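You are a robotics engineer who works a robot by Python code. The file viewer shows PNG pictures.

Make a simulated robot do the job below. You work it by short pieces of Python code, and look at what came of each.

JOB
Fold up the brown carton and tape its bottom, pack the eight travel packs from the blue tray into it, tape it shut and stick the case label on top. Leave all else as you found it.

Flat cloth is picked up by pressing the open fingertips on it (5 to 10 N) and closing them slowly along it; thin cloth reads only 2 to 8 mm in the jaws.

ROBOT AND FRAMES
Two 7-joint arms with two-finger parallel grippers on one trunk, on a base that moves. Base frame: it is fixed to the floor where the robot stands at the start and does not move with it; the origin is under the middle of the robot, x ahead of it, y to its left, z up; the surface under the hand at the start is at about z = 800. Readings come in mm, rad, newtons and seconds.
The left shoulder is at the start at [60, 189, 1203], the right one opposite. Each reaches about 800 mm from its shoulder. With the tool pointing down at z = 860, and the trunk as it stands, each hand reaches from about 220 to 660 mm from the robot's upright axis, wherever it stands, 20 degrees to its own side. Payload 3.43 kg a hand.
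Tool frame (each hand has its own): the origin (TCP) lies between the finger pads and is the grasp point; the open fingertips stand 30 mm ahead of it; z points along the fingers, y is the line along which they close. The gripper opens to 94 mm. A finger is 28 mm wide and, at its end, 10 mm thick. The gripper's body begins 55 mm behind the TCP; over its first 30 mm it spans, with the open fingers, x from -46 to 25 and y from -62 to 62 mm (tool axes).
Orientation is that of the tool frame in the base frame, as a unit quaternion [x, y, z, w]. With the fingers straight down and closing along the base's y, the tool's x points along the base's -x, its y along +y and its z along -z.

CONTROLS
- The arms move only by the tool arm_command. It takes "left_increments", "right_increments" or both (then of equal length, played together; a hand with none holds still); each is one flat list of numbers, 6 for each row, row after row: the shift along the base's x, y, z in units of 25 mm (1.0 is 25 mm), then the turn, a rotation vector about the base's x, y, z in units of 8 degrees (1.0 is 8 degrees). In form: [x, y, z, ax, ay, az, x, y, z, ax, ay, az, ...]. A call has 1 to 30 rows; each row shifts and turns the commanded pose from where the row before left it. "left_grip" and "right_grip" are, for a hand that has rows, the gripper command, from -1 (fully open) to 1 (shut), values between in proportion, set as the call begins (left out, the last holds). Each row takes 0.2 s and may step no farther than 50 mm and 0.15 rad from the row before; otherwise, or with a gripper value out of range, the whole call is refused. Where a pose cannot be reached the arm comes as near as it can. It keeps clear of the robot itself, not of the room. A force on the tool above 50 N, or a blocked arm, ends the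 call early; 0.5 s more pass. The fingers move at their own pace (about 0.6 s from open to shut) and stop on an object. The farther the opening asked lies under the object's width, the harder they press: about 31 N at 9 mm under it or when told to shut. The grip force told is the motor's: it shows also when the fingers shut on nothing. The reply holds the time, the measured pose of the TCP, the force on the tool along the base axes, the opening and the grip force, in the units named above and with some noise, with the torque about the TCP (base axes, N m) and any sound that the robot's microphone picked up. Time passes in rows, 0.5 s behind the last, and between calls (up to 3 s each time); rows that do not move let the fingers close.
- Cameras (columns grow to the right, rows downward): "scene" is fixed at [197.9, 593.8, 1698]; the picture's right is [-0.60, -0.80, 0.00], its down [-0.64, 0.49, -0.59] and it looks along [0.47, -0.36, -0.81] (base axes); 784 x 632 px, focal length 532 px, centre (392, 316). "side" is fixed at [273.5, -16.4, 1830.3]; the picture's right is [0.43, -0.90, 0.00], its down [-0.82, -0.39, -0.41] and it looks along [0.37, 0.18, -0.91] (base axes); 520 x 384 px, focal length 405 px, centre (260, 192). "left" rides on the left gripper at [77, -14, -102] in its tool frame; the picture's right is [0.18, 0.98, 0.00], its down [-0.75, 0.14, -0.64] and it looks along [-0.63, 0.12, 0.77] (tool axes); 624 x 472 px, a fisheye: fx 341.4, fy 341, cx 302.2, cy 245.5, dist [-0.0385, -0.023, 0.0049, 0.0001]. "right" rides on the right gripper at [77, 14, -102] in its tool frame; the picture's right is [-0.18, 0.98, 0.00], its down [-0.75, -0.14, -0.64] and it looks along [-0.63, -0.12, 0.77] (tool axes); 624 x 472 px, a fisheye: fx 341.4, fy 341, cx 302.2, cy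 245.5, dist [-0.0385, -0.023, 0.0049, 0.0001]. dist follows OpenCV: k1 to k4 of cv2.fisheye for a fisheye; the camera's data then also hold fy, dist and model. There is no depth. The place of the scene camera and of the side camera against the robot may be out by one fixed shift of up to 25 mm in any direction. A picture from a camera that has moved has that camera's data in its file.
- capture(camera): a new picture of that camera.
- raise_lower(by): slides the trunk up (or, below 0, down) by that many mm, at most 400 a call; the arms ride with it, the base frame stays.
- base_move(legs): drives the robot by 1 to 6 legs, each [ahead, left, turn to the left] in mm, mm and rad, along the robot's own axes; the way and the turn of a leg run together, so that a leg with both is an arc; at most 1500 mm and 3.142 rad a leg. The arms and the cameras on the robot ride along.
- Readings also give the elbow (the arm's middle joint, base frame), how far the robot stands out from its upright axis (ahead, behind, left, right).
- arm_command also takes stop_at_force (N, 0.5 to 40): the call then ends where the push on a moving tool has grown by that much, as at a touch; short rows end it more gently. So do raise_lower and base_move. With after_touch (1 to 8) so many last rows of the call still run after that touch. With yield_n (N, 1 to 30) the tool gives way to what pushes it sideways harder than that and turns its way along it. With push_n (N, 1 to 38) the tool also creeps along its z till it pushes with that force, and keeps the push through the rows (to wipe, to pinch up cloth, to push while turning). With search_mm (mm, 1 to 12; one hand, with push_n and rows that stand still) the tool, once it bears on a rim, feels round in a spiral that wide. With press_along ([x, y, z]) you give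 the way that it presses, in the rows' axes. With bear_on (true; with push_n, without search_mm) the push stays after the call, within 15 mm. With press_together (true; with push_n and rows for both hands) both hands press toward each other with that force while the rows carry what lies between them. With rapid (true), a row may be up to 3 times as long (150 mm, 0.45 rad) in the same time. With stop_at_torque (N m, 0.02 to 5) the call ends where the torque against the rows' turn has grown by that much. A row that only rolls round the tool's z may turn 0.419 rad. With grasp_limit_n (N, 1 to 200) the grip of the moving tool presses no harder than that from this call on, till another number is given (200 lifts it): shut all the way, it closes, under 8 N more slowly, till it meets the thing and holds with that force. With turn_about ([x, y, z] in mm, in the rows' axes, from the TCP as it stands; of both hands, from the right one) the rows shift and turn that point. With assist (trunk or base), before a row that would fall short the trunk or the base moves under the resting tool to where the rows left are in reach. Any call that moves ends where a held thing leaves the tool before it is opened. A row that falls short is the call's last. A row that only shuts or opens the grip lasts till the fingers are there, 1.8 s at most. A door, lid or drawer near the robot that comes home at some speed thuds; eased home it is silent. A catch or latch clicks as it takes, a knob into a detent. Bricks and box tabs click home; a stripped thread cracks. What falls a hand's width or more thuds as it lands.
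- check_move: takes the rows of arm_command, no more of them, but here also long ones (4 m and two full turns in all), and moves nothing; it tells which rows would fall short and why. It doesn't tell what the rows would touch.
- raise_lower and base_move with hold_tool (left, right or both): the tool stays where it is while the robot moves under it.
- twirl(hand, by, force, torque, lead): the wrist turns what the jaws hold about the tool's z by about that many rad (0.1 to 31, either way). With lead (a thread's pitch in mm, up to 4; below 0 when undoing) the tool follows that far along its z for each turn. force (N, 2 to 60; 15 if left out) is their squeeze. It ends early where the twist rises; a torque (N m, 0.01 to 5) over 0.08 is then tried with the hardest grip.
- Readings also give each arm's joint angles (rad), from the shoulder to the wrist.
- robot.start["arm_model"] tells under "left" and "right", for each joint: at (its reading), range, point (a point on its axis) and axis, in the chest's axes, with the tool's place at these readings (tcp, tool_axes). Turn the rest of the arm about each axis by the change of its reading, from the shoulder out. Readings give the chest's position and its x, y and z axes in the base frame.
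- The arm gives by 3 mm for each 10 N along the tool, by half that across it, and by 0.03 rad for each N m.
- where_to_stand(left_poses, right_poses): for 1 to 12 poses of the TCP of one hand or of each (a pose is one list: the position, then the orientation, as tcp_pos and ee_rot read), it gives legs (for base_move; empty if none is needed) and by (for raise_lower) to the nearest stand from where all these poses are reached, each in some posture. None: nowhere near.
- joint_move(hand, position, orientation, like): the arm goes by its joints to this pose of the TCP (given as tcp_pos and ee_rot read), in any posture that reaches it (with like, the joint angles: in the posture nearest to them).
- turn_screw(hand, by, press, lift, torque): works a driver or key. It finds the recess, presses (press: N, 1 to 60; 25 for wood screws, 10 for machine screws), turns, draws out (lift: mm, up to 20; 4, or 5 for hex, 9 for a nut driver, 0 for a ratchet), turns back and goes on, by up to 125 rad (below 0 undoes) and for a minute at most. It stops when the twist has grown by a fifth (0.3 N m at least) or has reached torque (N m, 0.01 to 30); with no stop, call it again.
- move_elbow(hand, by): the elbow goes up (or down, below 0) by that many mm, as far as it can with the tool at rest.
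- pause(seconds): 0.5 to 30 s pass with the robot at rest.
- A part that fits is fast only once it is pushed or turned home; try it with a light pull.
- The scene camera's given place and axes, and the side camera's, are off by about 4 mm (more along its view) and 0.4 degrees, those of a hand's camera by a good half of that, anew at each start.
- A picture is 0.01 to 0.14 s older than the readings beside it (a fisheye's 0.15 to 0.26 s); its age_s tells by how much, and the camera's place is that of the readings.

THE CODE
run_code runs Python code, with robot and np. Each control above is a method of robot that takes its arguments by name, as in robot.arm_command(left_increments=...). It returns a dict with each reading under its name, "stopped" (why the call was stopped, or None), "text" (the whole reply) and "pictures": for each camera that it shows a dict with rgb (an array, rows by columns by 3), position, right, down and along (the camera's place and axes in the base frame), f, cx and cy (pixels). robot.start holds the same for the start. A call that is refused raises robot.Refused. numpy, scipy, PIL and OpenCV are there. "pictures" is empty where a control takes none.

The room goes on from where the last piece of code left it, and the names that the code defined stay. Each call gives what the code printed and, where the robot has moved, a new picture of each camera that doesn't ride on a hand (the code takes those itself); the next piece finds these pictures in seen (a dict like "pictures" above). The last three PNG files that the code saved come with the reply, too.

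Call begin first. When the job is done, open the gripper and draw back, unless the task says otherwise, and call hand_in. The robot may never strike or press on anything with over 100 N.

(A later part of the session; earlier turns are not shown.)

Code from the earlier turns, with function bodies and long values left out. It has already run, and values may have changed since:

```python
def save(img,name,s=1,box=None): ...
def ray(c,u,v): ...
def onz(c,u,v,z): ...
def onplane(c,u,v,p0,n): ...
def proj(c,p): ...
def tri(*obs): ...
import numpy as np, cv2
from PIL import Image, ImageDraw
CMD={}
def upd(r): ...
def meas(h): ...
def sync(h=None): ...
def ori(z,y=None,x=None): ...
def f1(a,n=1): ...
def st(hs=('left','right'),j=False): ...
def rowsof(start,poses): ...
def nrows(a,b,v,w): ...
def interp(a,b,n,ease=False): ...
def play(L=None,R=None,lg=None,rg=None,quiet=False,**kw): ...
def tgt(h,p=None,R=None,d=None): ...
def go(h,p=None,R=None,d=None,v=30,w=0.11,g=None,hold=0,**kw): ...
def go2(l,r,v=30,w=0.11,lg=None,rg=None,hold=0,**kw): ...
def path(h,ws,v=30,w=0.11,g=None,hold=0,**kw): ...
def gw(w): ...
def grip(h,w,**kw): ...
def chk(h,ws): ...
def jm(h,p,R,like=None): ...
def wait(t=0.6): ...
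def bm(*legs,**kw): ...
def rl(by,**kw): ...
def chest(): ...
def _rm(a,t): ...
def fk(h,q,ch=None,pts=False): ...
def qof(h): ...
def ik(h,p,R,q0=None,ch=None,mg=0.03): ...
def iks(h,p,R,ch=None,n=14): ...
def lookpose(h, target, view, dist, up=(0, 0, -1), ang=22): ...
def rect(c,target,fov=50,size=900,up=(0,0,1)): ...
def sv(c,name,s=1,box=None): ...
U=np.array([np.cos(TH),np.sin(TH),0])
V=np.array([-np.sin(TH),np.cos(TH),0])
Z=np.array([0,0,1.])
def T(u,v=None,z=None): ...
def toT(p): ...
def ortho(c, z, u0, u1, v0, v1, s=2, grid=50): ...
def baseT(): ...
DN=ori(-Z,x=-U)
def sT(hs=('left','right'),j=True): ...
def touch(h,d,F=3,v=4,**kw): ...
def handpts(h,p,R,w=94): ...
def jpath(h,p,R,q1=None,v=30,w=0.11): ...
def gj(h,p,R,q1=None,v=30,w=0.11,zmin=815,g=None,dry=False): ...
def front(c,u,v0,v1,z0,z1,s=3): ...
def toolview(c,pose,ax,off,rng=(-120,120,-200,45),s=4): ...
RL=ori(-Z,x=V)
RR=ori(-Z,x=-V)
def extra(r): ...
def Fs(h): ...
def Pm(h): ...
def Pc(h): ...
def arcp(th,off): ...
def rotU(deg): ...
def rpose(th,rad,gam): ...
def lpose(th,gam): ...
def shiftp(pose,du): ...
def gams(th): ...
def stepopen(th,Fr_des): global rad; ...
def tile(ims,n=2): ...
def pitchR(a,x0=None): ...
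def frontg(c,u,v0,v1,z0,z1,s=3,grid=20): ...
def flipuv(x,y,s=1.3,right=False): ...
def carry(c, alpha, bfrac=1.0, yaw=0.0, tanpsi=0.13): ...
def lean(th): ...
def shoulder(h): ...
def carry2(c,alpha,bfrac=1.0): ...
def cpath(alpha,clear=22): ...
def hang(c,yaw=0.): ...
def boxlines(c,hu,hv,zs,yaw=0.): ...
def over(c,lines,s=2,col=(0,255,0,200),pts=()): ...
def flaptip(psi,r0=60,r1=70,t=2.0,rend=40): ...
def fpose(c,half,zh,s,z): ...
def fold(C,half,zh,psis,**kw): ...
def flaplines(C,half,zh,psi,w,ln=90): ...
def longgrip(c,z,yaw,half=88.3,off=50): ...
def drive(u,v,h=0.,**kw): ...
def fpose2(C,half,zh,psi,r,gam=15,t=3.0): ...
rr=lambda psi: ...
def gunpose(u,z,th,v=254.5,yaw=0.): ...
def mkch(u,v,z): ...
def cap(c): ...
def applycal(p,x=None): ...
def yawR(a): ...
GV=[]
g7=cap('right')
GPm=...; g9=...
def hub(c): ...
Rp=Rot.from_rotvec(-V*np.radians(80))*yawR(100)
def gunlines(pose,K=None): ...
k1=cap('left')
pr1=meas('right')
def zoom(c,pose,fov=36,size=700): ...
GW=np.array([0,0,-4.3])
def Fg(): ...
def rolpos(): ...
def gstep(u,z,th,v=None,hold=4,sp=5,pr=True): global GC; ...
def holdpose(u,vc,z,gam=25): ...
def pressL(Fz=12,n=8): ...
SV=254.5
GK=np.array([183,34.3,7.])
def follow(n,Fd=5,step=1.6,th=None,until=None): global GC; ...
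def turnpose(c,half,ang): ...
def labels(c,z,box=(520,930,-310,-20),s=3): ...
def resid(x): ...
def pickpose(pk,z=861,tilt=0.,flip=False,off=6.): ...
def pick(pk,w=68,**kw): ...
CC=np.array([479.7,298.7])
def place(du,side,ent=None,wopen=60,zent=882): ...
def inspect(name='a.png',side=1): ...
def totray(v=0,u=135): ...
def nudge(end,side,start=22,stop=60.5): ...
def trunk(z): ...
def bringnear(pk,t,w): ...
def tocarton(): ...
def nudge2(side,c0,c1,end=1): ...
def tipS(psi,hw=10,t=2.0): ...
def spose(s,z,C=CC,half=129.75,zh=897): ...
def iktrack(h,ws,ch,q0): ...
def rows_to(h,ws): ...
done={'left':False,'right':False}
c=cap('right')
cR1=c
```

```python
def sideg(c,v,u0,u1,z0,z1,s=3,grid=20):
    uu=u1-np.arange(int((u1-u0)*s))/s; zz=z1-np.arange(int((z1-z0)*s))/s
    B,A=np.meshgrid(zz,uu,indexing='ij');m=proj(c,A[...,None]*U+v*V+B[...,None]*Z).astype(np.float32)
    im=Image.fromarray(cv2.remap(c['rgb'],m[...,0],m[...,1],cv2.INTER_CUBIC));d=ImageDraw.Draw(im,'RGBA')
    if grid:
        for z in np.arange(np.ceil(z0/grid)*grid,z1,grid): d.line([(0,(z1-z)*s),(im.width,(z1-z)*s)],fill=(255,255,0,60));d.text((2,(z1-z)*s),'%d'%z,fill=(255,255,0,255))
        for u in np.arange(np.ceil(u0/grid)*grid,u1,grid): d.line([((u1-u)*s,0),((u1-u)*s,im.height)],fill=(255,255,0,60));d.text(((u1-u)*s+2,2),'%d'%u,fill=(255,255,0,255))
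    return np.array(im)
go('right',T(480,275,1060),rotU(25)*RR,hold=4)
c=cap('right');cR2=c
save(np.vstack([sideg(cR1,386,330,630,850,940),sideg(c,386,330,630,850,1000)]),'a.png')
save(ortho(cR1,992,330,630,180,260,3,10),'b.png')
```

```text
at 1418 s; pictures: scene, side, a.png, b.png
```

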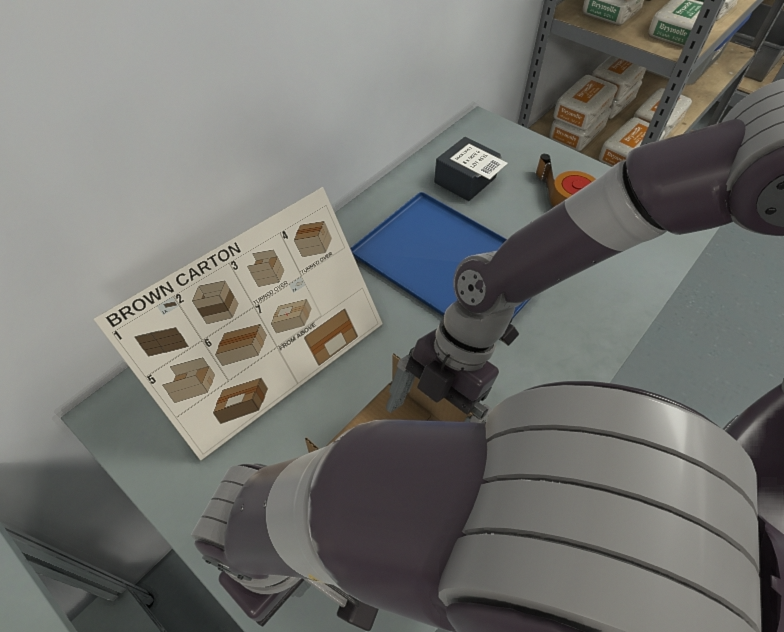

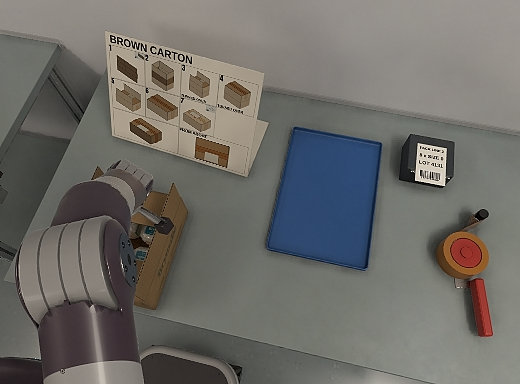

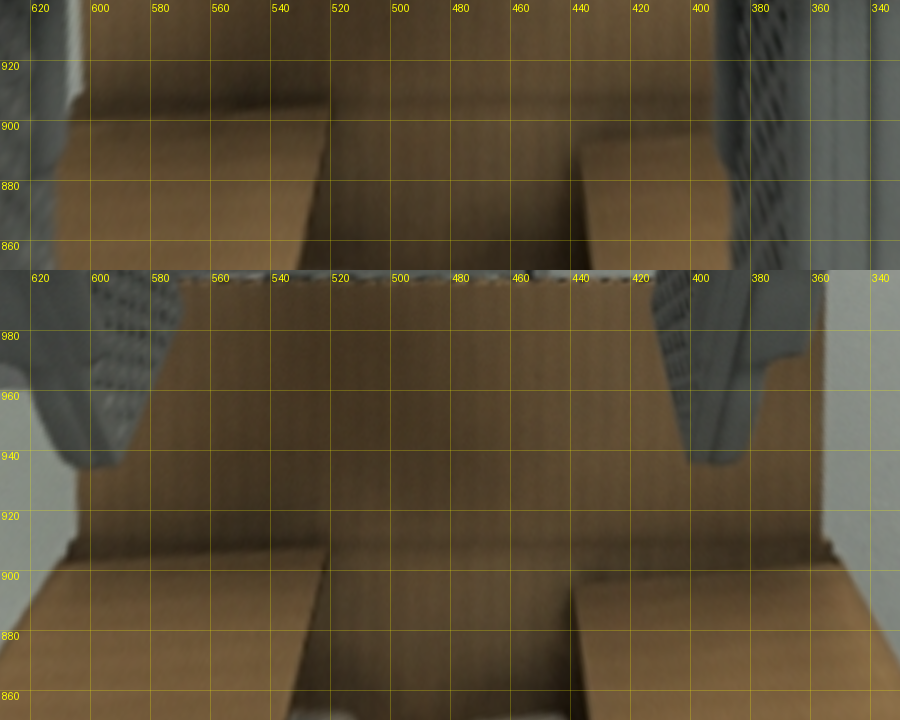

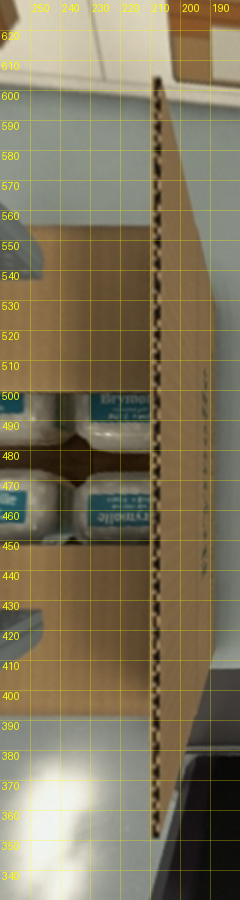

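```python
go2((T(440,470,1085),DN),(T(450,120,1085),RR),v=25,rg=1)
drive(100,299)
trunk(1245)
ZH=901
l0,r0=fpose2(CC,90.5,ZH,0,58)
print(f1(toT(l0[0])),f1(toT(r0[0])))
la=(l0[0]+V*16+Z*70,l0[1]);ra=(r0[0]-V*16+Z*70,r0[1])
go2(la,ra,v=20,hold=2)
rr2=lambda psi: np.interp(psi,[0,60,90],[58,56,64])
ws=[fpose2(CC,90.5,ZH,p,rr2(p)) for p in(0,30,60,80,92)]
r=robot.check_move(left_increments=rows_to('left',[x[0] for x in ws]),right_increments=rows_to('right',[x[1] for x in ws]));print(r['text'])
sT()
save(tile([cap('left')['rgb'],cap('right')['rgb']]),'a.png')
```

```text
baseT [102.082, 296.115, -0.001]
[479.7, 413.5, 988.0] [479.7, 183.9, 988.0]
every row is in reach
L uvz [480.4, 430.9, 1057.7] err [0.7, 1.4, -0.3] 0.2deg F [-0.2, -0.3, -1.0] T [-0.01, -0.03, -0.01] w 0.2 g 21.3 q [-0.00, 0.12, 0.74, 1.81, 0.54, 0.53, -2.04]
R uvz [479.6, 168.3, 1057.0] err [-0.1, 0.4, -1.0] 0.2deg F [-0.3, -0.0, 0.8] T [-0.01, 0.02, 0.01] w 0.0 g 23.7 q [-0.02, 0.05, 0.86, 1.73, 0.52, 0.55, -1.99]
at 1427 s; pictures: scene, side, a.png
```

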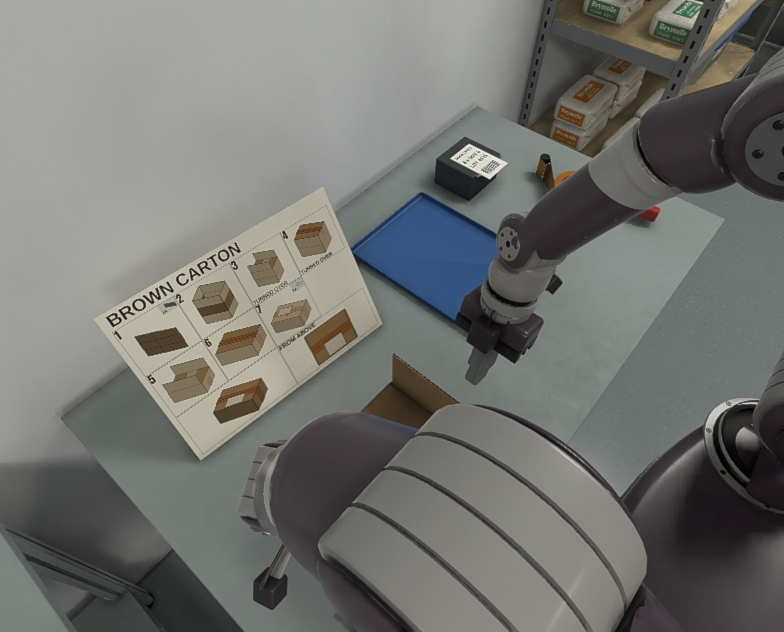

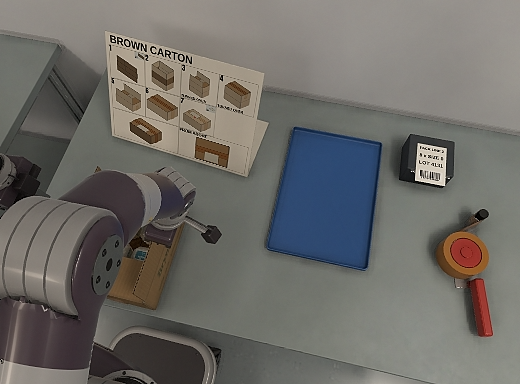

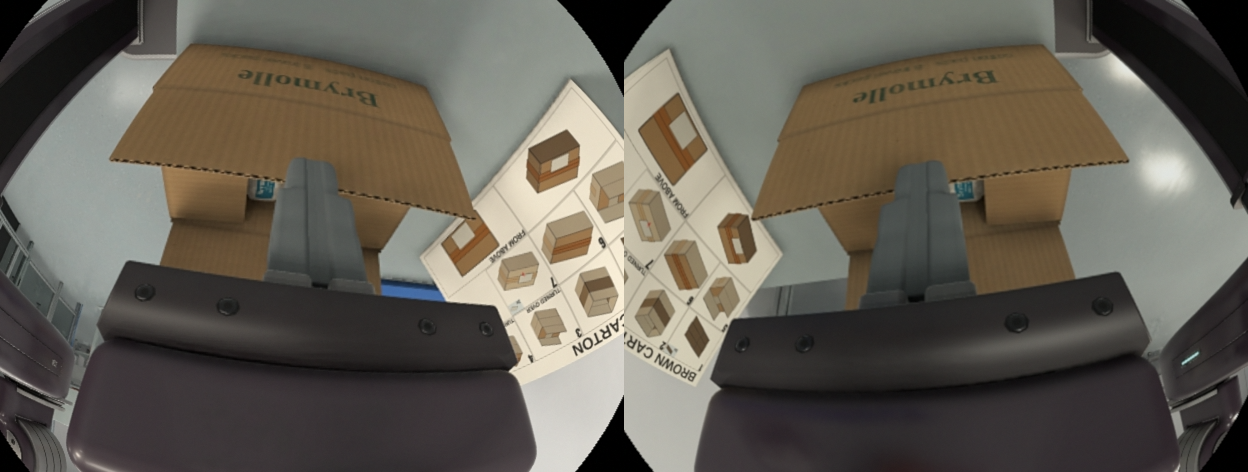

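```python
r=go2((l0[0]+V*10,l0[1]),(r0[0]-V*10,r0[1]),v=5,stop_at_force=4);print(r['stopped'])
if not r['stopped']:
    for psi in(0,5,10,18,26,35,45,55,65,75,82,87,90):
        r=go2(*fpose2(CC,90.5,ZH,psi,rr2(psi)),v=4,hold=2);print(psi,f1(Pm('left')),f1(Fs('left')),f1(Pm('right')),f1(Fs('right')))
        if r['stopped'] or max(np.linalg.norm(Fs('left')),np.linalg.norm(Fs('right')))>13: break
save(tile([cap('left')['rgb'],cap('right')['rgb']]),'a.png')
```

```text
None
0 [479.2, 415.0, 987.8] [-0.4, -0.0, -1.1] [478.9, 185.4, 986.1] [-0.3, -0.0, -0.3]
5 [479.4, 411.0, 988.0] [0.2, 2.4, 0.7] [479.4, 190.0, 987.7] [0.1, -2.7, 1.1]
10 [479.5, 404.2, 988.9] [-0.0, 3.3, -0.3] [478.6, 195.4, 988.4] [0.1, -4.1, 0.1]
18 [479.3, 395.9, 988.9] [0.4, 5.6, 1.4] [478.7, 204.7, 989.3] [-0.2, -6.2, 1.9]
26 [479.3, 386.8, 988.0] [-0.6, 5.1, 3.3] [479.1, 214.2, 987.0] [0.3, -6.1, 3.9]
35 [479.5, 376.4, 983.1] [-0.1, 6.9, 1.8] [480.1, 221.9, 982.8] [0.1, -6.5, 0.9]
45 [479.6, 368.3, 978.0] [1.3, 6.9, 0.8] [479.9, 233.1, 976.5] [-1.7, -6.8, 2.0]
55 [480.2, 358.5, 969.8] [-1.4, 6.6, 2.5] [479.1, 243.0, 967.5] [0.3, -5.5, 1.6]
65 [479.1, 349.1, 960.3] [0.6, 5.1, 3.7] [478.9, 250.3, 959.0] [-0.9, -4.9, 4.1]
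75 [479.4, 342.8, 950.6] [-0.6, 4.2, 3.9] [480.2, 257.6, 950.1] [0.2, -6.0, 4.9]
82 [480.4, 339.7, 946.2] [0.5, 6.1, 5.9] [479.6, 262.1, 944.7] [0.2, -5.7, 6.3]
87 [479.2, 335.7, 939.9] [-0.1, 4.8, 5.2] [480.7, 265.4, 939.1] [1.2, -4.2, 5.1]
90 [480.0, 335.2, 938.9] [0.4, 4.1, 5.4] [478.7, 265.2, 937.3] [-0.1, -3.6, 4.7]
at 1445 s; pictures: scene, side, a.png
```

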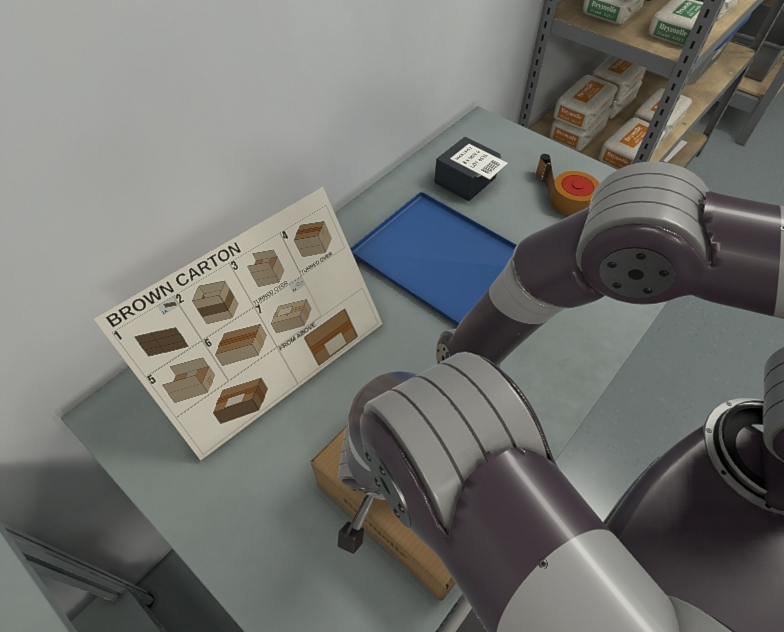

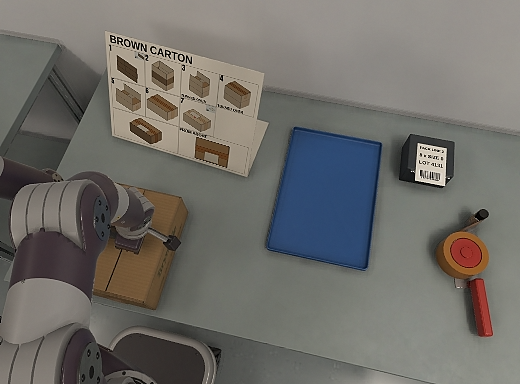

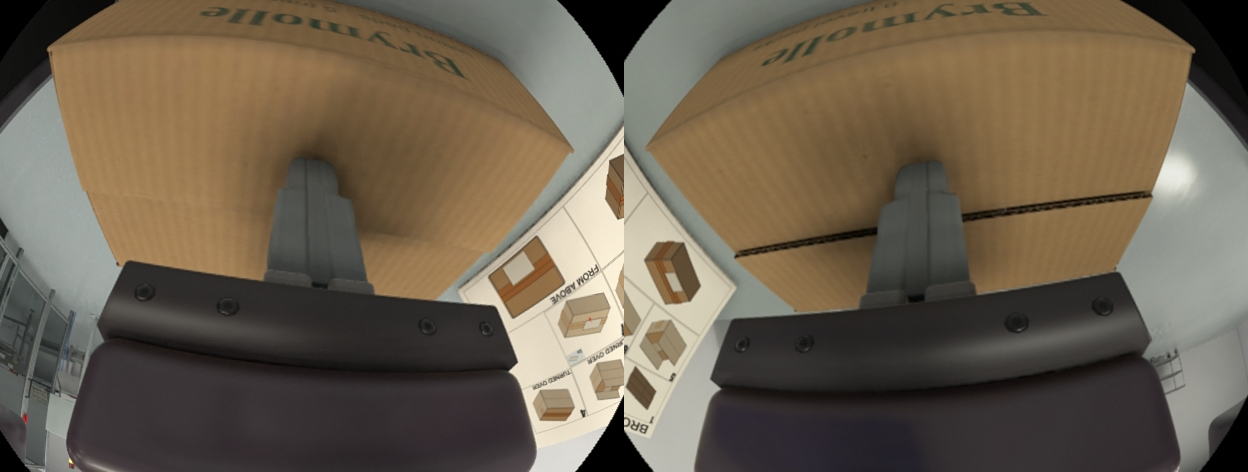

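```python
done={'left':False,'right':False}
for i in range(8):
    l=(CMD['left'][0]-Z*(0 if done['left'] else 1.3),CMD['left'][1]);r_=(CMD['right'][0]-Z*(0 if done['right'] else 1.3),CMD['right'][1])
    go2(l,r_,v=3,hold=3);print(f1(Pm('left')),f1(Fs('left')),f1(Pm('right')),f1(Fs('right')))
    for h in done:
        if Fs(h)[2]>12: done[h]=True
    if all(done.values()): break
wait(10);print(f1(Fs('left')),f1(Fs('right')))
for h in done:
    p,R=meas(h);print(h,'lowest corner',f1(toT(p+R.apply([-14,0,30]))),f1(toT(p+R.apply([14,0,30]))))
cl=cap('left');cr=cap('right')
save(tile([cl['rgb'],cr['rgb']]),'a.png')
save(ortho(cr,904,330,630,190,410,3,20),'b.png')
```

```text
[479.2, 334.7, 937.7] [0.5, 3.7, 5.5] [478.8, 265.3, 936.8] [-0.8, -4.2, 6.8]
[478.5, 335.1, 936.9] [0.2, 4.7, 4.9] [479.6, 265.0, 935.8] [-1.1, -4.5, 11.0]
[478.4, 335.2, 936.8] [0.5, 4.2, 8.7] [479.5, 265.0, 935.7] [-1.3, -4.2, 13.4]
[478.4, 335.2, 936.7] [0.7, 4.3, 12.7] [479.5, 265.0, 935.7] [-1.4, -3.5, 13.1]
[0.9, 4.7, 11.3] [-0.7, -4.0, 12.1]
left lowest corner [478.7, 314.0, 911.3] [478.6, 341.1, 904.1]
right lowest corner [479.7, 286.2, 910.3] [479.6, 259.2, 903.1]
at 1458 s; pictures: scene, side, a.png, b.png
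```

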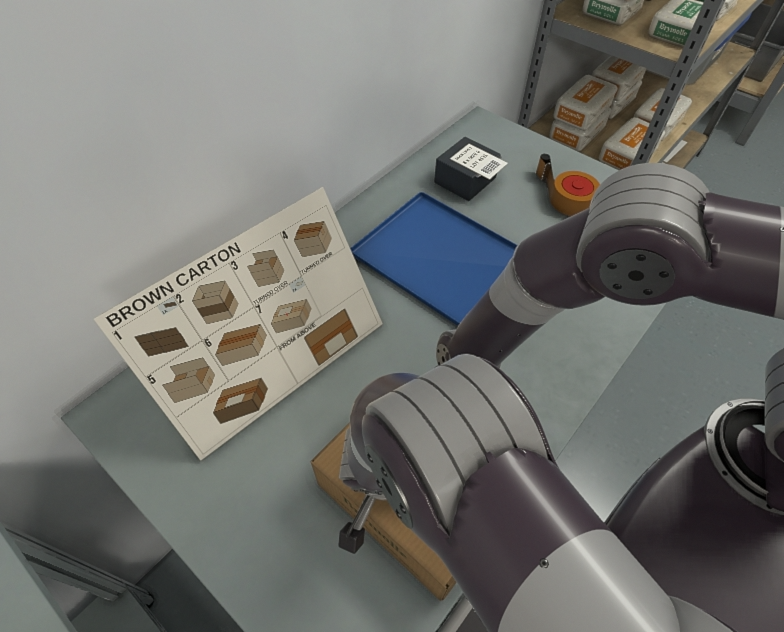

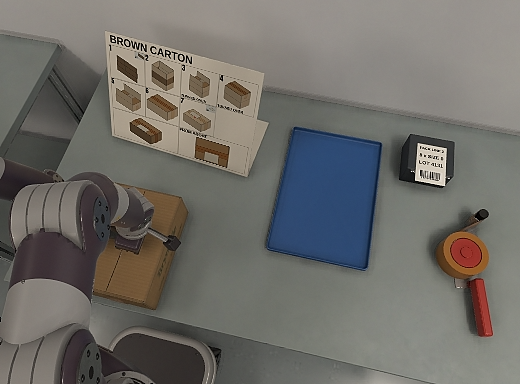

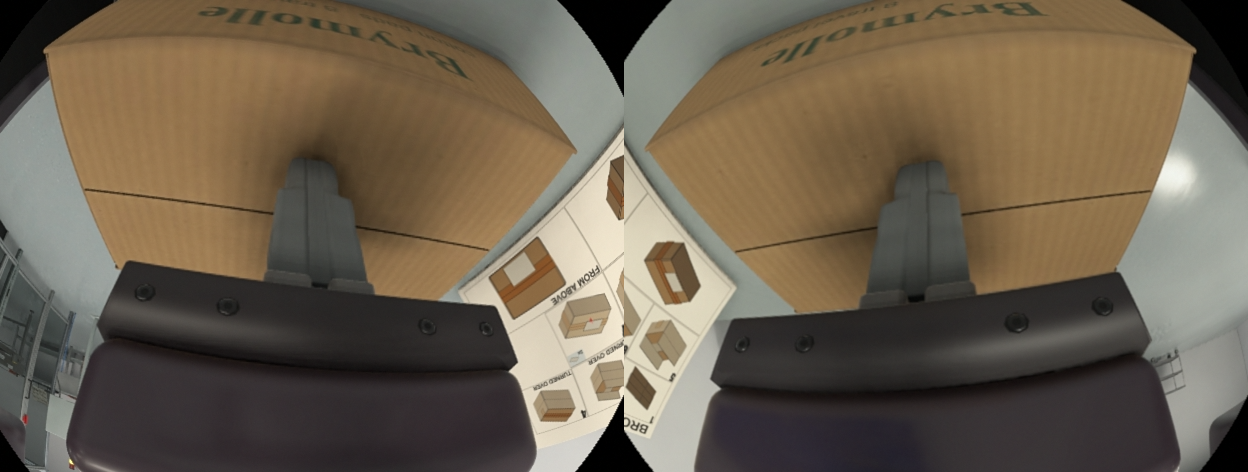

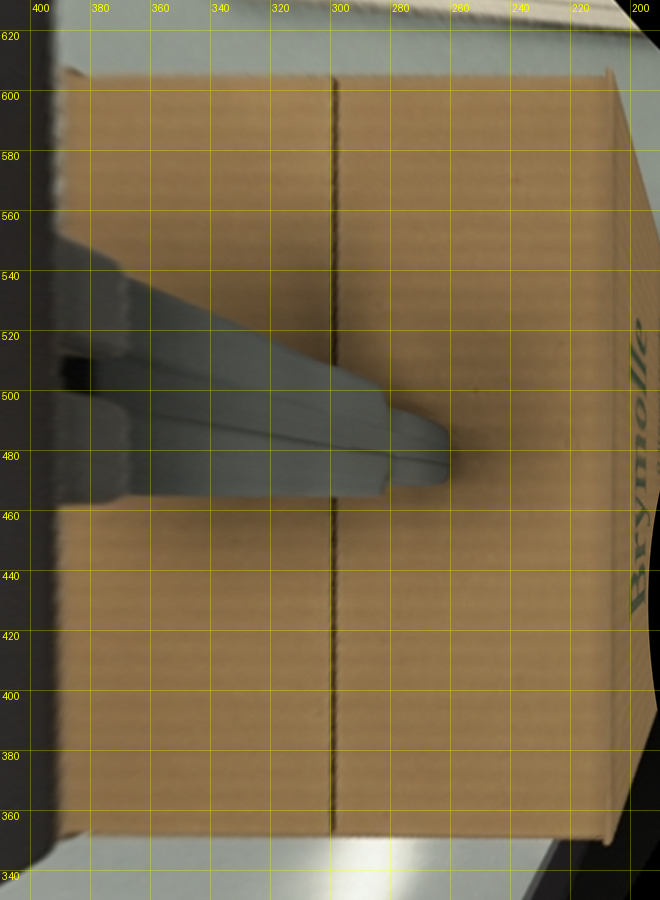

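```python
for dz,dv in((4,0),(8,2),(12,4),(14,6)):
    go2((CMD['left'][0]+Z*dz+V*dv,CMD['left'][1]),(CMD['right'][0]+Z*dz-V*dv,CMD['right'][1]),v=4,hold=1);print(f1(Fs('left')),f1(Fs('right')))
go2((T(480,400,1030),CMD['left'][1]),(T(480,200,1030),CMD['right'][1]),v=15)
go2((T(400,560,1100),DN),(T(470,200,1060),RR),v=25,lg=-1,rg=-1,hold=3)
c=cap('right');save(c['rgb'],'a.png')
print(GPm,f1(toT(GPm[0])),Rp.as_matrix(),GW,SV,GC,GK)
fn=place.__code__.co_filename;print(fn,gunpose.__code__.co_filename,follow.__code__.co_filename,turnpose.__code__.co_filename)
```

```text
[-0.8, -0.2, 4.1] [-0.1, -0.9, 5.0]
[-0.5, 1.4, 2.2] [1.8, -1.8, 3.4]
[0.5, 0.3, 0.4] [-0.0, 0.7, 0.0]
[0.3, -0.8, 1.4] [-0.4, 0.2, 0.1]
(array([ 672.9, -407. ,  835.7]), Rotation.from_matrix(array([[ 0.9,  0.4, -0. ],
                            [ 0.4, -0.9,  0. ],
                            [-0. , -0. , -1. ]]))) [571.7, -540.0, 835.7] [[-0.2  0.1  1. ]
 [ 1.   0.2  0.2]
 [-0.2  1.  -0.2]] [ 0.   0.  -4.3] 254.5 (305, 928, 40) [183.   34.3   7. ]
code96 code57 code77 code85
at 1468 s; pictures: scene, side, a.png
```

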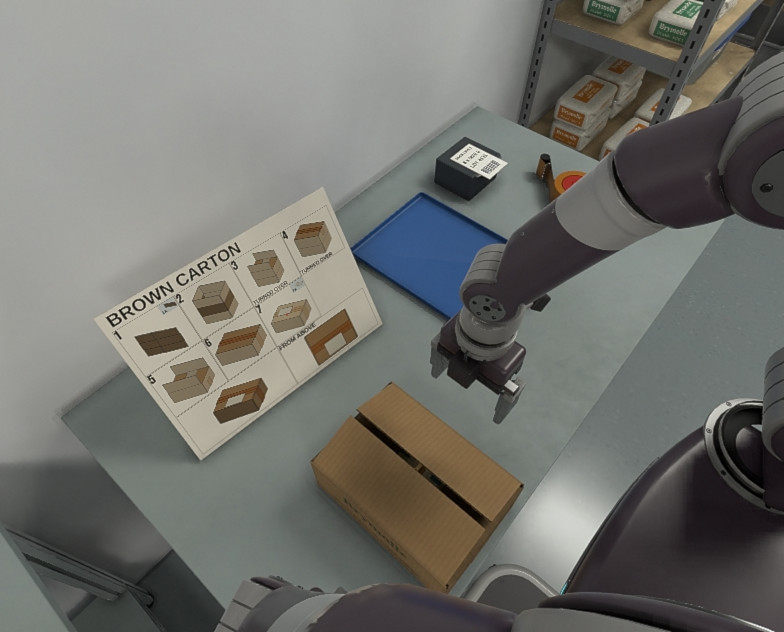

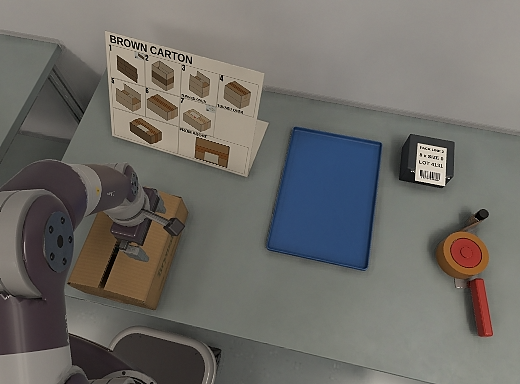

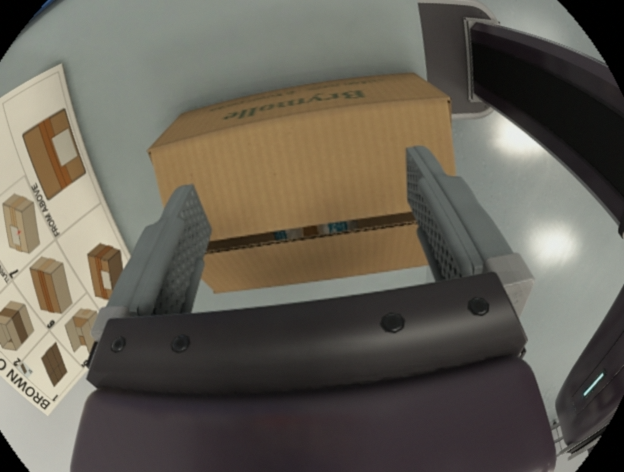

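```python
SV=298.7
for bz in(1190,1150):
  q=np.array([0,0.8,0.3,1.5,-1.5,-1.5,0])
  for (bu,bv),ps in [((115,299),[(600,985,-10),(636,950,-22),(623,853,-26),(611,915,-20),(540,915,-14),(436,915,-14)]),((-20,299),[(433,915,-14),(366,915,-10)]),((-135,299),[(366,915,-10),(362,915,30),(337,900,60),(337,845,60),(337,845,40),(300,845,40)])]:
    for a in ps:
        q,e=ik('right',*gunpose(*a,SV),q,mkch(bu,bv,bz));print(bz,bu,a,f1(toT(gunpose(*a,SV)[0]),0),f1(q,2),round(e,1))
  print(ik('left',*holdpose(425,365,903.5),np.array([-0.3,0.6,0.5,1.2,0.5,0.6,-1.7]),mkch(-135,299,bz)))
go2((T(400,540,1120),DN),(T(400,60,1120),DN))
drive(40,296);drive(40,-240);drive(100,-240)
go('right',T(520,-500,1040),yawR(100),g=-1)
go('right',T(600,-540,1000),yawR(10));wait(0.6);ga=cap('right')
go('right',T(565,-540,930),yawR(10));wait(0.6);gb=cap('right');sT('right')
save(np.hstack([ortho(c,843,430,800,-600,-430,2.5,20) for c in (GV[2],ga,GV[3],gb)]),'a.png')
```

```text
1190 115 (600, 985, -10) [666, 292, 1159] [0.05, 0.92, 0.14, 1.33, -1.60, -1.60, 0.93] 0.0
1190 115 (636, 950, -22) [736, 292, 1107] [0.04, 1.37, -0.04, 0.83, -1.59, -1.60, 1.37] 0.0
1190 115 (623, 853, -26) [734, 292, 1002] [0.04, 1.77, -0.14, 0.49, -1.59, -1.60, 1.47] 0.0
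1190 115 (611, 915, -20) [706, 292, 1075] [0.04, 1.29, 0.03, 1.02, -1.60, -1.60, 1.14] 0.0
1190 115 (540, 915, -14) [618, 292, 1084] [0.05, 0.96, 0.23, 1.48, -1.62, -1.59, 0.72] 0.0
1190 115 (436, 915, -14) [514, 292, 1084] [0.07, 0.73, 0.40, 1.86, -1.64, -1.58, 0.40] 0.0
1190 -20 (433, 915, -14) [511, 292, 1084] [0.05, 1.04, 0.17, 1.36, -1.61, -1.60, 0.81] 0.0
1190 -20 (366, 915, -10) [432, 292, 1089] [0.06, 0.82, 0.32, 1.68, -1.62, -1.59, 0.50] 0.0
1190 -135 (366, 915, -10) [432, 292, 1089] [0.04, 1.15, 0.10, 1.19, -1.60, -1.60, 0.88] 0.0
1190 -135 (362, 915, 30) [300, 292, 1091] [0.06, 0.74, 0.43, 1.69, -1.63, -1.59, -0.23] 0.0
1190 -135 (337, 900, 60) [196, 292, 1021] [0.08, 0.71, 0.74, 1.79, -1.65, -1.56, -1.15] 0.0
1190 -135 (337, 845, 60) [196, 292, 966] [0.08, 0.91, 0.76, 1.63, -1.65, -1.56, -1.20] 0.0
1190 -135 (337, 845, 40) [246, 292, 1007] [0.07, 0.85, 0.61, 1.65, -1.64, -1.57, -0.67] 0.0
1190 -135 (300, 845, 40) [209, 292, 1007] [0.08, 0.80, 0.68, 1.75, -1.65, -1.56, -0.79] 0.0
(array([-0.1,  0.9,  0.5,  1. ,  0.6,  0.8, -1.9]), np.float64(0.0003609354265470854))
1150 115 (600, 985, -10) [666, 292, 1159] [0.05, 0.85, 0.12, 1.35, -1.60, -1.60, 1.00] 0.0
1150 115 (636, 950, -22) [736, 292, 1107] [0.04, 1.27, -0.04, 0.88, -1.59, -1.60, 1.41] 0.0
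1150 115 (623, 853, -26) [734, 292, 1002] [0.04, 1.55, -0.05, 0.69, -1.59, -1.60, 1.41] 0.0
1150 115 (611, 915, -20) [706, 292, 1075] [0.04, 1.18, 0.06, 1.07, -1.60, -1.60, 1.19] 0.0
1150 115 (540, 915, -14) [618, 292, 1084] [0.05, 0.85, 0.24, 1.52, -1.61, -1.60, 0.78] 0.0
1150 115 (436, 915, -14) [514, 292, 1084] [0.07, 0.60, 0.40, 1.90, -1.63, -1.59, 0.49] 0.0
1150 -20 (433, 915, -14) [511, 292, 1084] [0.05, 0.93, 0.18, 1.40, -1.61, -1.60, 0.87] 0.0
1150 -20 (366, 915, -10) [432, 292, 1089] [0.06, 0.70, 0.32, 1.72, -1.62, -1.59, 0.57] 0.0
1150 -135 (366, 915, -10) [432, 292, 1089] [0.04, 1.05, 0.11, 1.22, -1.60, -1.60, 0.93] 0.0
1150 -135 (362, 915, 30) [300, 292, 1091] [0.06, 0.62, 0.42, 1.73, -1.63, -1.59, -0.15] 0.0
1150 -135 (337, 900, 60) [196, 292, 1021] [0.08, 0.56, 0.75, 1.86, -1.65, -1.57, -1.08] 0.0
1150 -135 (337, 845, 60) [196, 292, 966] [0.08, 0.75, 0.78, 1.72, -1.65, -1.56, -1.16] 0.0
1150 -135 (337, 845, 40) [246, 292, 1007] [0.07, 0.71, 0.63, 1.72, -1.64, -1.58, -0.62] 0.0
1150 -135 (300, 845, 40) [209, 292, 1007] [0.08, 0.65, 0.69, 1.83, -1.65, -1.57, -0.73] 0.0
(array([-0.1,  0.8,  0.4,  1. ,  0.6,  0.9, -1.9]), np.float64(0.000333706524493407))
baseT [40.307, 296.683, -0.003]
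baseT [44.709, -234.238, 0.004]
baseT [99.077, -244.458, -0.001]
R uvz [564.8, -540.7, 928.4] err [-0.2, -0.7, -1.6] 0.3deg F [0.5, 0.2, 0.2] T [0.01, 0.01, -0.02] w 94.0 g 0.1 q [0.26, 0.76, 0.60, 1.34, -0.01, 0.45, 2.71]
at 1489 s; pictures: scene, side, a.png
```

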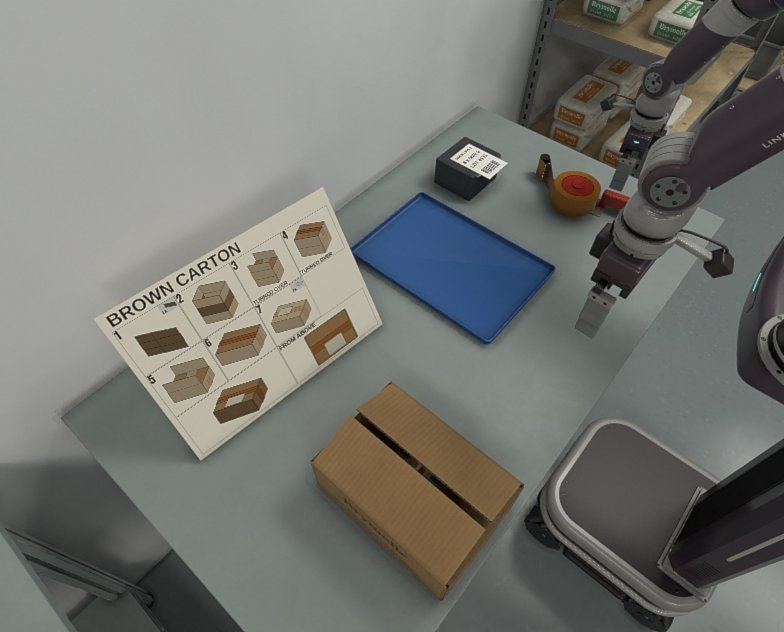

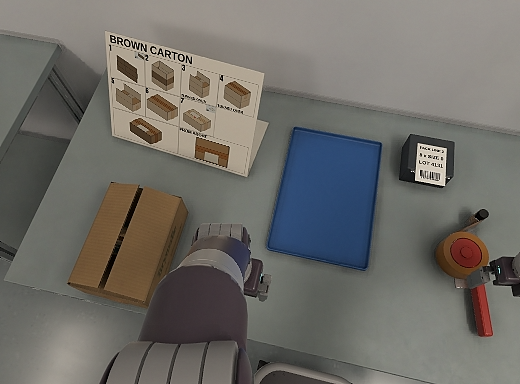

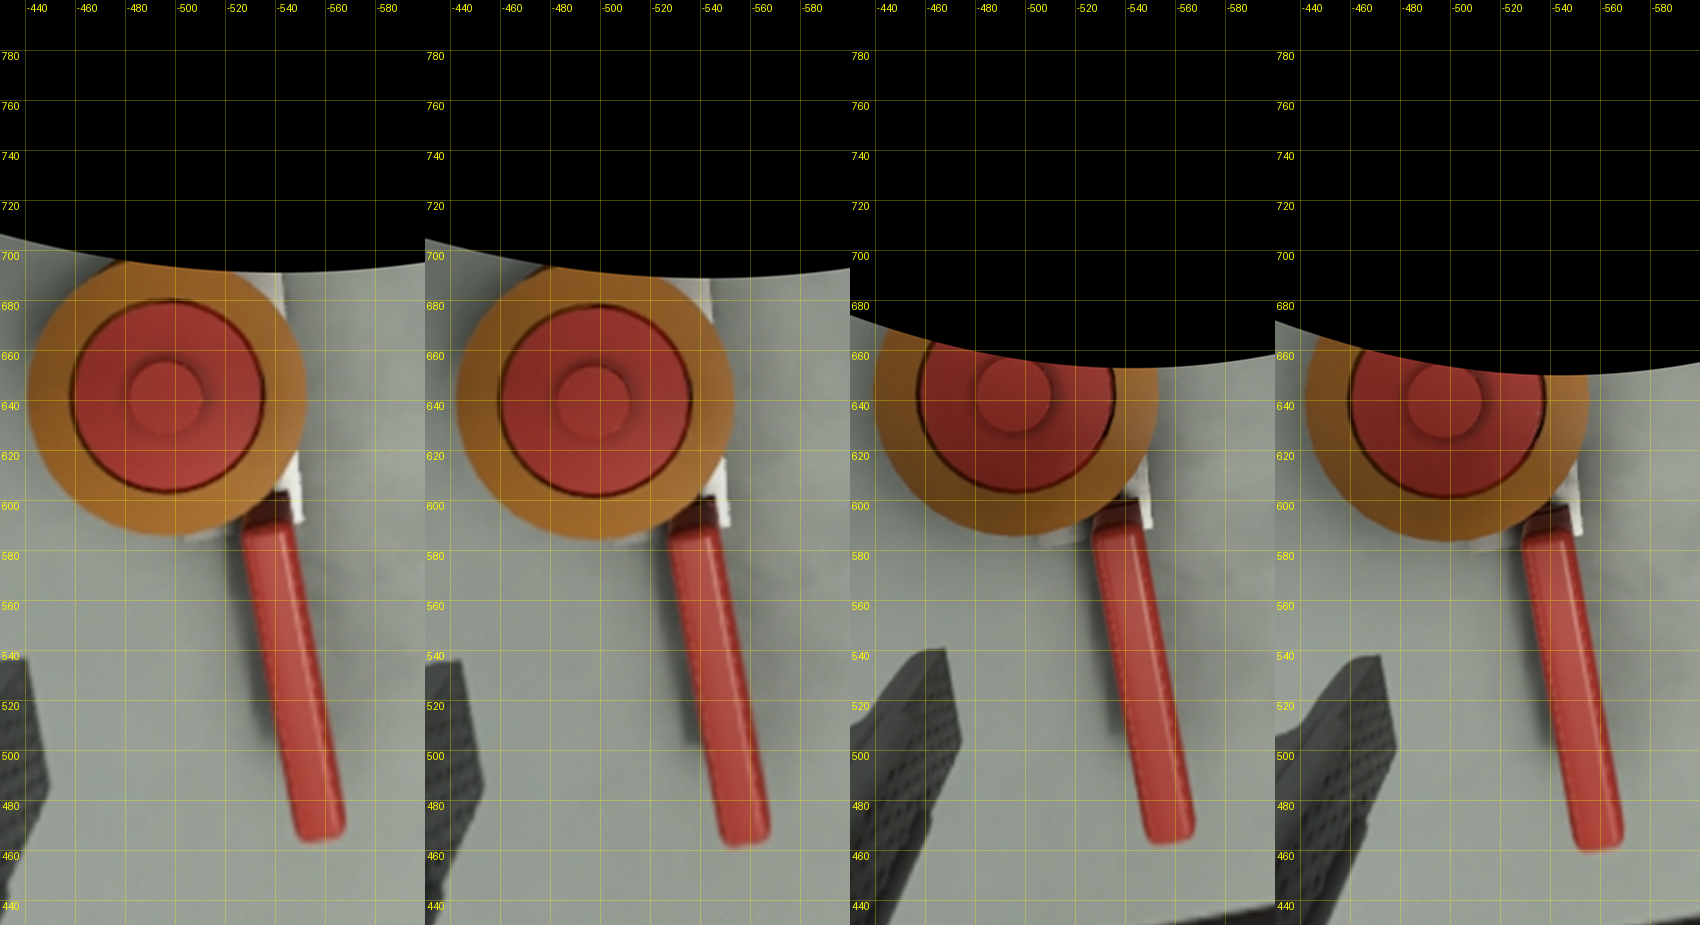

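```python
GP2=(T(569.5,-540.5,836),yawR(9.5))
go('right',GP2[0]+Z*45,GP2[1],g=gw(46),v=15,hold=3,grasp_limit_n=200)
e=np.clip(meas('right')[0]-CMD['right'][0],-2,2)*0.6
r=go('right',GP2[0]-e,v=4,stop_at_force=5);sT('right')
h7=cap('right');print(hub(g7),hub(h7))
if not r['stopped']:
    go('right',g=gw(24),hold=2);go('right',g=1,hold=5);sT('right')
    GPm2=meas('right');h8=cap('right')
    go('right',d=Z*25,v=5,hold=4);sT('right')
    h9=cap('right');print(hub(g9),hub(h9))
    save(tile([g9['rgb'],h9['rgb']]),'a.png')
```

```text
R uvz [570.9, -540.0, 836.5] err [2.2, 0.2, -0.3] 0.3deg F [-0.7, -0.6, 0.1] T [0.00, 0.02, 0.00] w 46.0 g 0.0 q [0.26, 1.05, 0.59, 1.13, -0.01, 0.37, 2.72]
((164.3574676513672, 56.73774719238281), (235.24563598632812, 246.5669403076172)) ((162.95346069335938, 51.09375762939453), (230.52658081054688, 250.4673614501953))
R uvz [569.0, -540.5, 835.7] err [0.4, -0.2, -1.1] 0.2deg F [0.2, 0.7, -0.6] T [-0.05, 0.23, 0.00] w 26.3 g 30.4 q [0.26, 1.05, 0.59, 1.13, -0.00, 0.37, 2.72]
R uvz [568.7, -541.0, 861.2] err [0.1, -0.7, -0.6] 0.2deg F [-0.1, 0.0, -3.9] T [-0.13, 0.27, -0.01] w 26.3 g 30.5 q [0.26, 0.96, 0.60, 1.20, -0.00, 0.38, 2.72]
((162.94107055664062, 54.823524475097656), (236.70689392089844, 253.0926055908203)) ((163.29556274414062, 49.967227935791016), (230.9693145751953, 250.87416076660156))
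at 1498 s; pictures: scene, side, a.png
```

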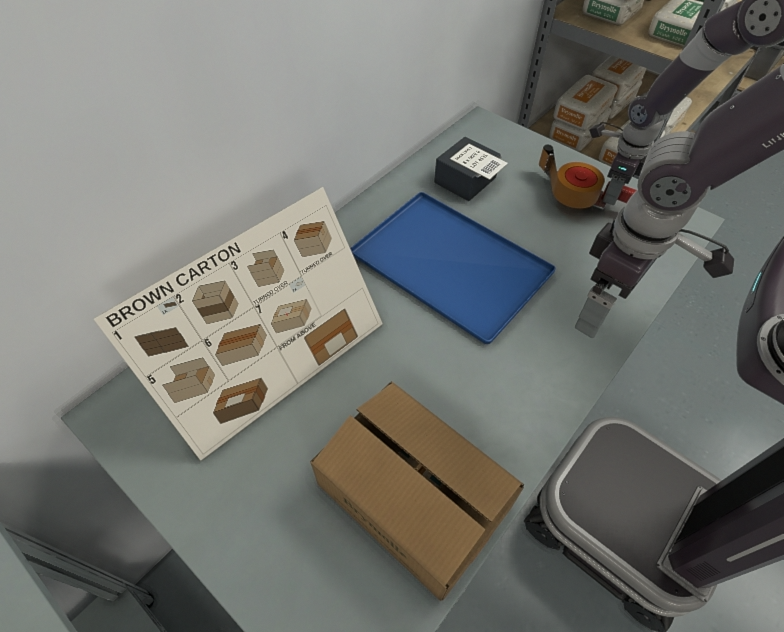

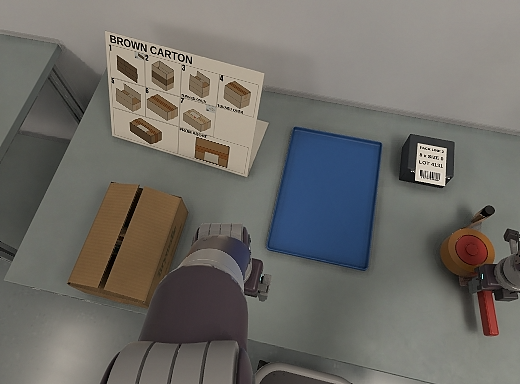

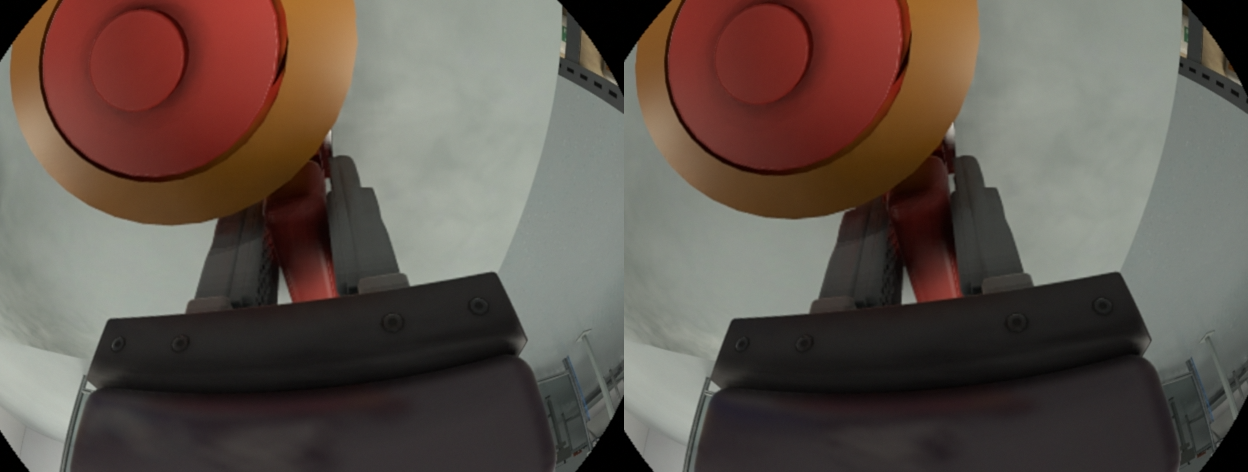

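```python
GK=np.array([184.8,34.3,7.])
go('right',d=Z*200,v=25)
go('right',T(490,-430,1080),yawR(100),v=20,w=0.09)
go('right',T(520,-430,1150),Rp,v=20,w=0.08)
go('right',T(520,-430,1200),ori(U,x=-Z),v=20,w=0.08)
go('right',T(540,-270,1200),ori(V,x=-Z),v=15,w=0.08);sT('right')
Rl=rotU(-38)*RL
go('left',T(470,-30,1080),RL);go('left',T(500,-70,1040),Rl)
go('right',T(530,-230,1130),v=15);wait(0.6);sT()
n1=cap('left');npr1=meas('right')
GKs=GK.copy();GK=np.array([183,34.3,7.]);A=zoom(k1,pr1);GK=GKs
save(np.hstack([A,zoom(n1,npr1)]),'a.png')
```

```text
R uvz [539.7, -270.3, 1199.6] err [-0.3, -0.3, -0.4] 0.2deg F [-0.3, 0.3, -4.0] T [-0.03, 0.09, 0.03] w 26.3 g 30.4 q [0.12, 0.47, 0.72, 1.49, -1.67, -1.62, 0.45]
L uvz [501.8, -69.4, 1039.3] err [1.8, 0.6, -0.7] 0.1deg F [0.5, -0.8, -0.7] T [0.01, 0.03, -0.03] w 94.2 g 0.0 q [0.31, 0.37, 0.74, 1.60, 0.87, 0.88, -2.61]
R uvz [531.5, -229.8, 1128.6] err [1.5, 0.2, -1.4] 0.1deg F [0.3, -0.3, -4.1] T [-0.03, 0.11, 0.03] w 26.3 g 30.8 q [0.01, 0.59, 0.79, 1.43, -1.58, -1.57, 0.32]
at 1525 s; pictures: scene, side, a.png
```

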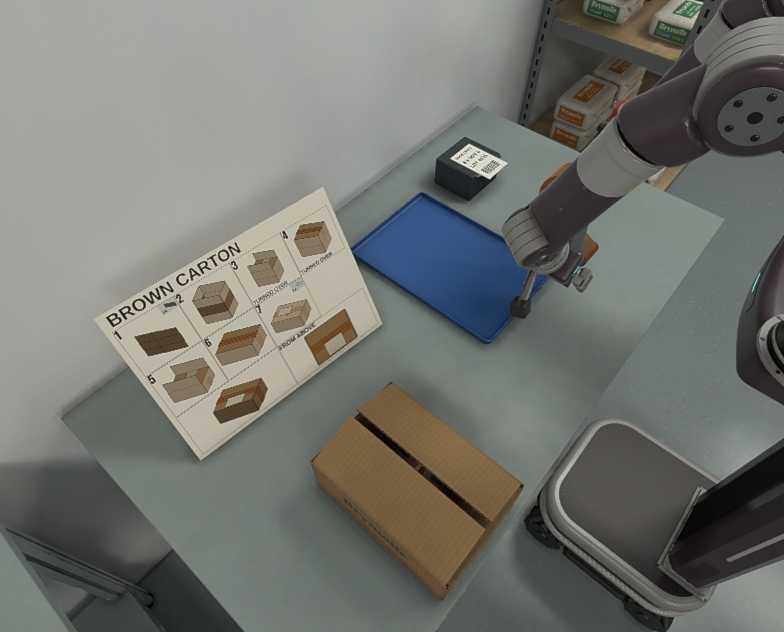

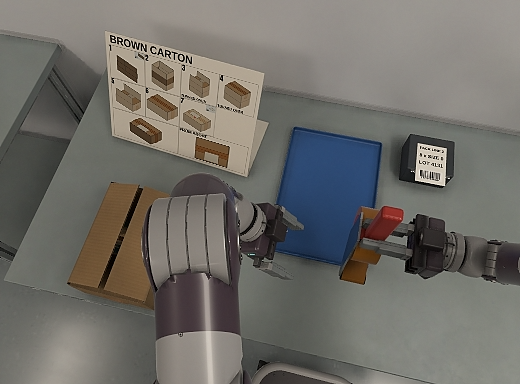

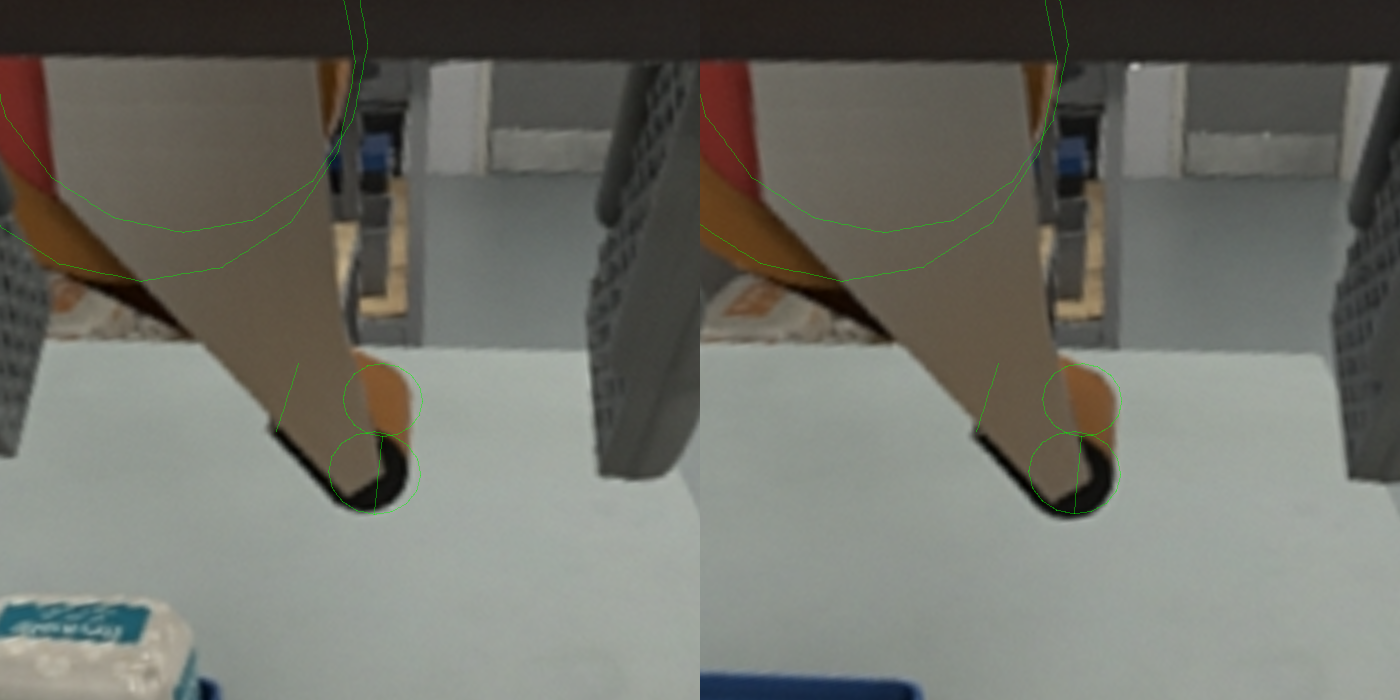

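```python
GK=np.array([186.0,35.6,7.])
go('left',T(440,20,1130),RL);go('left',T(400,0,1130),DN,g=gw(60))
go('right',T(560,-350,1310),ori(V,x=-Z),v=15,w=0.08)
drive(30,-240);drive(30,299);drive(115,299)
trunk(1170);sT()
go('left',T(450,298.7,1025),DN,v=20);wait(0.5);sT()
cl=cap('left');save(np.hstack([ortho(cl,938,340,640,200,400,2.5,20),ortho(cl,902,340,640,185,415,2.5,20)]),'a.png');save(cl['rgb'],'b.png')
```

```text
baseT [30.862, -236.769, 0.005]
baseT [35.068, 300.373, -0.006]
baseT [110.747, 298.334, 0.002]
L uvz [416.0, 539.7, 1049.6] err [0.0, 0.0, 0.0] 0.0deg F [0.2, 0.7, -0.3] T [-0.06, -0.02, 0.03] w 59.8 g 0.0 q [0.21, -0.19, 0.59, 2.13, 0.00, 0.61, -0.21]
R uvz [574.7, 189.4, 1229.0] err [0.0, 0.0, 0.0] 0.0deg F [0.4, 0.5, -4.8] T [-0.01, 0.09, 0.01] w 26.3 g 29.8 q [0.30, 0.35, 0.55, 1.44, -1.78, -1.78, 0.78]
L uvz [450.2, 299.1, 1024.5] err [0.2, 0.4, -0.5] 0.4deg F [0.3, 0.4, 0.3] T [0.05, 0.02, -0.03] w 59.8 g 0.1 q [-0.59, 0.15, 0.55, 1.85, 0.00, 0.60, 0.59]
R uvz [574.6, 189.7, 1228.3] err [-0.2, 0.2, -0.7] 0.3deg F [-0.9, -0.9, -3.4] T [-0.03, 0.04, 0.00] w 26.3 g 30.7 q [0.30, 0.35, 0.58, 1.42, -1.78, -1.78, 0.77]
at 1548 s; pictures: scene, side, a.png, b.png
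```

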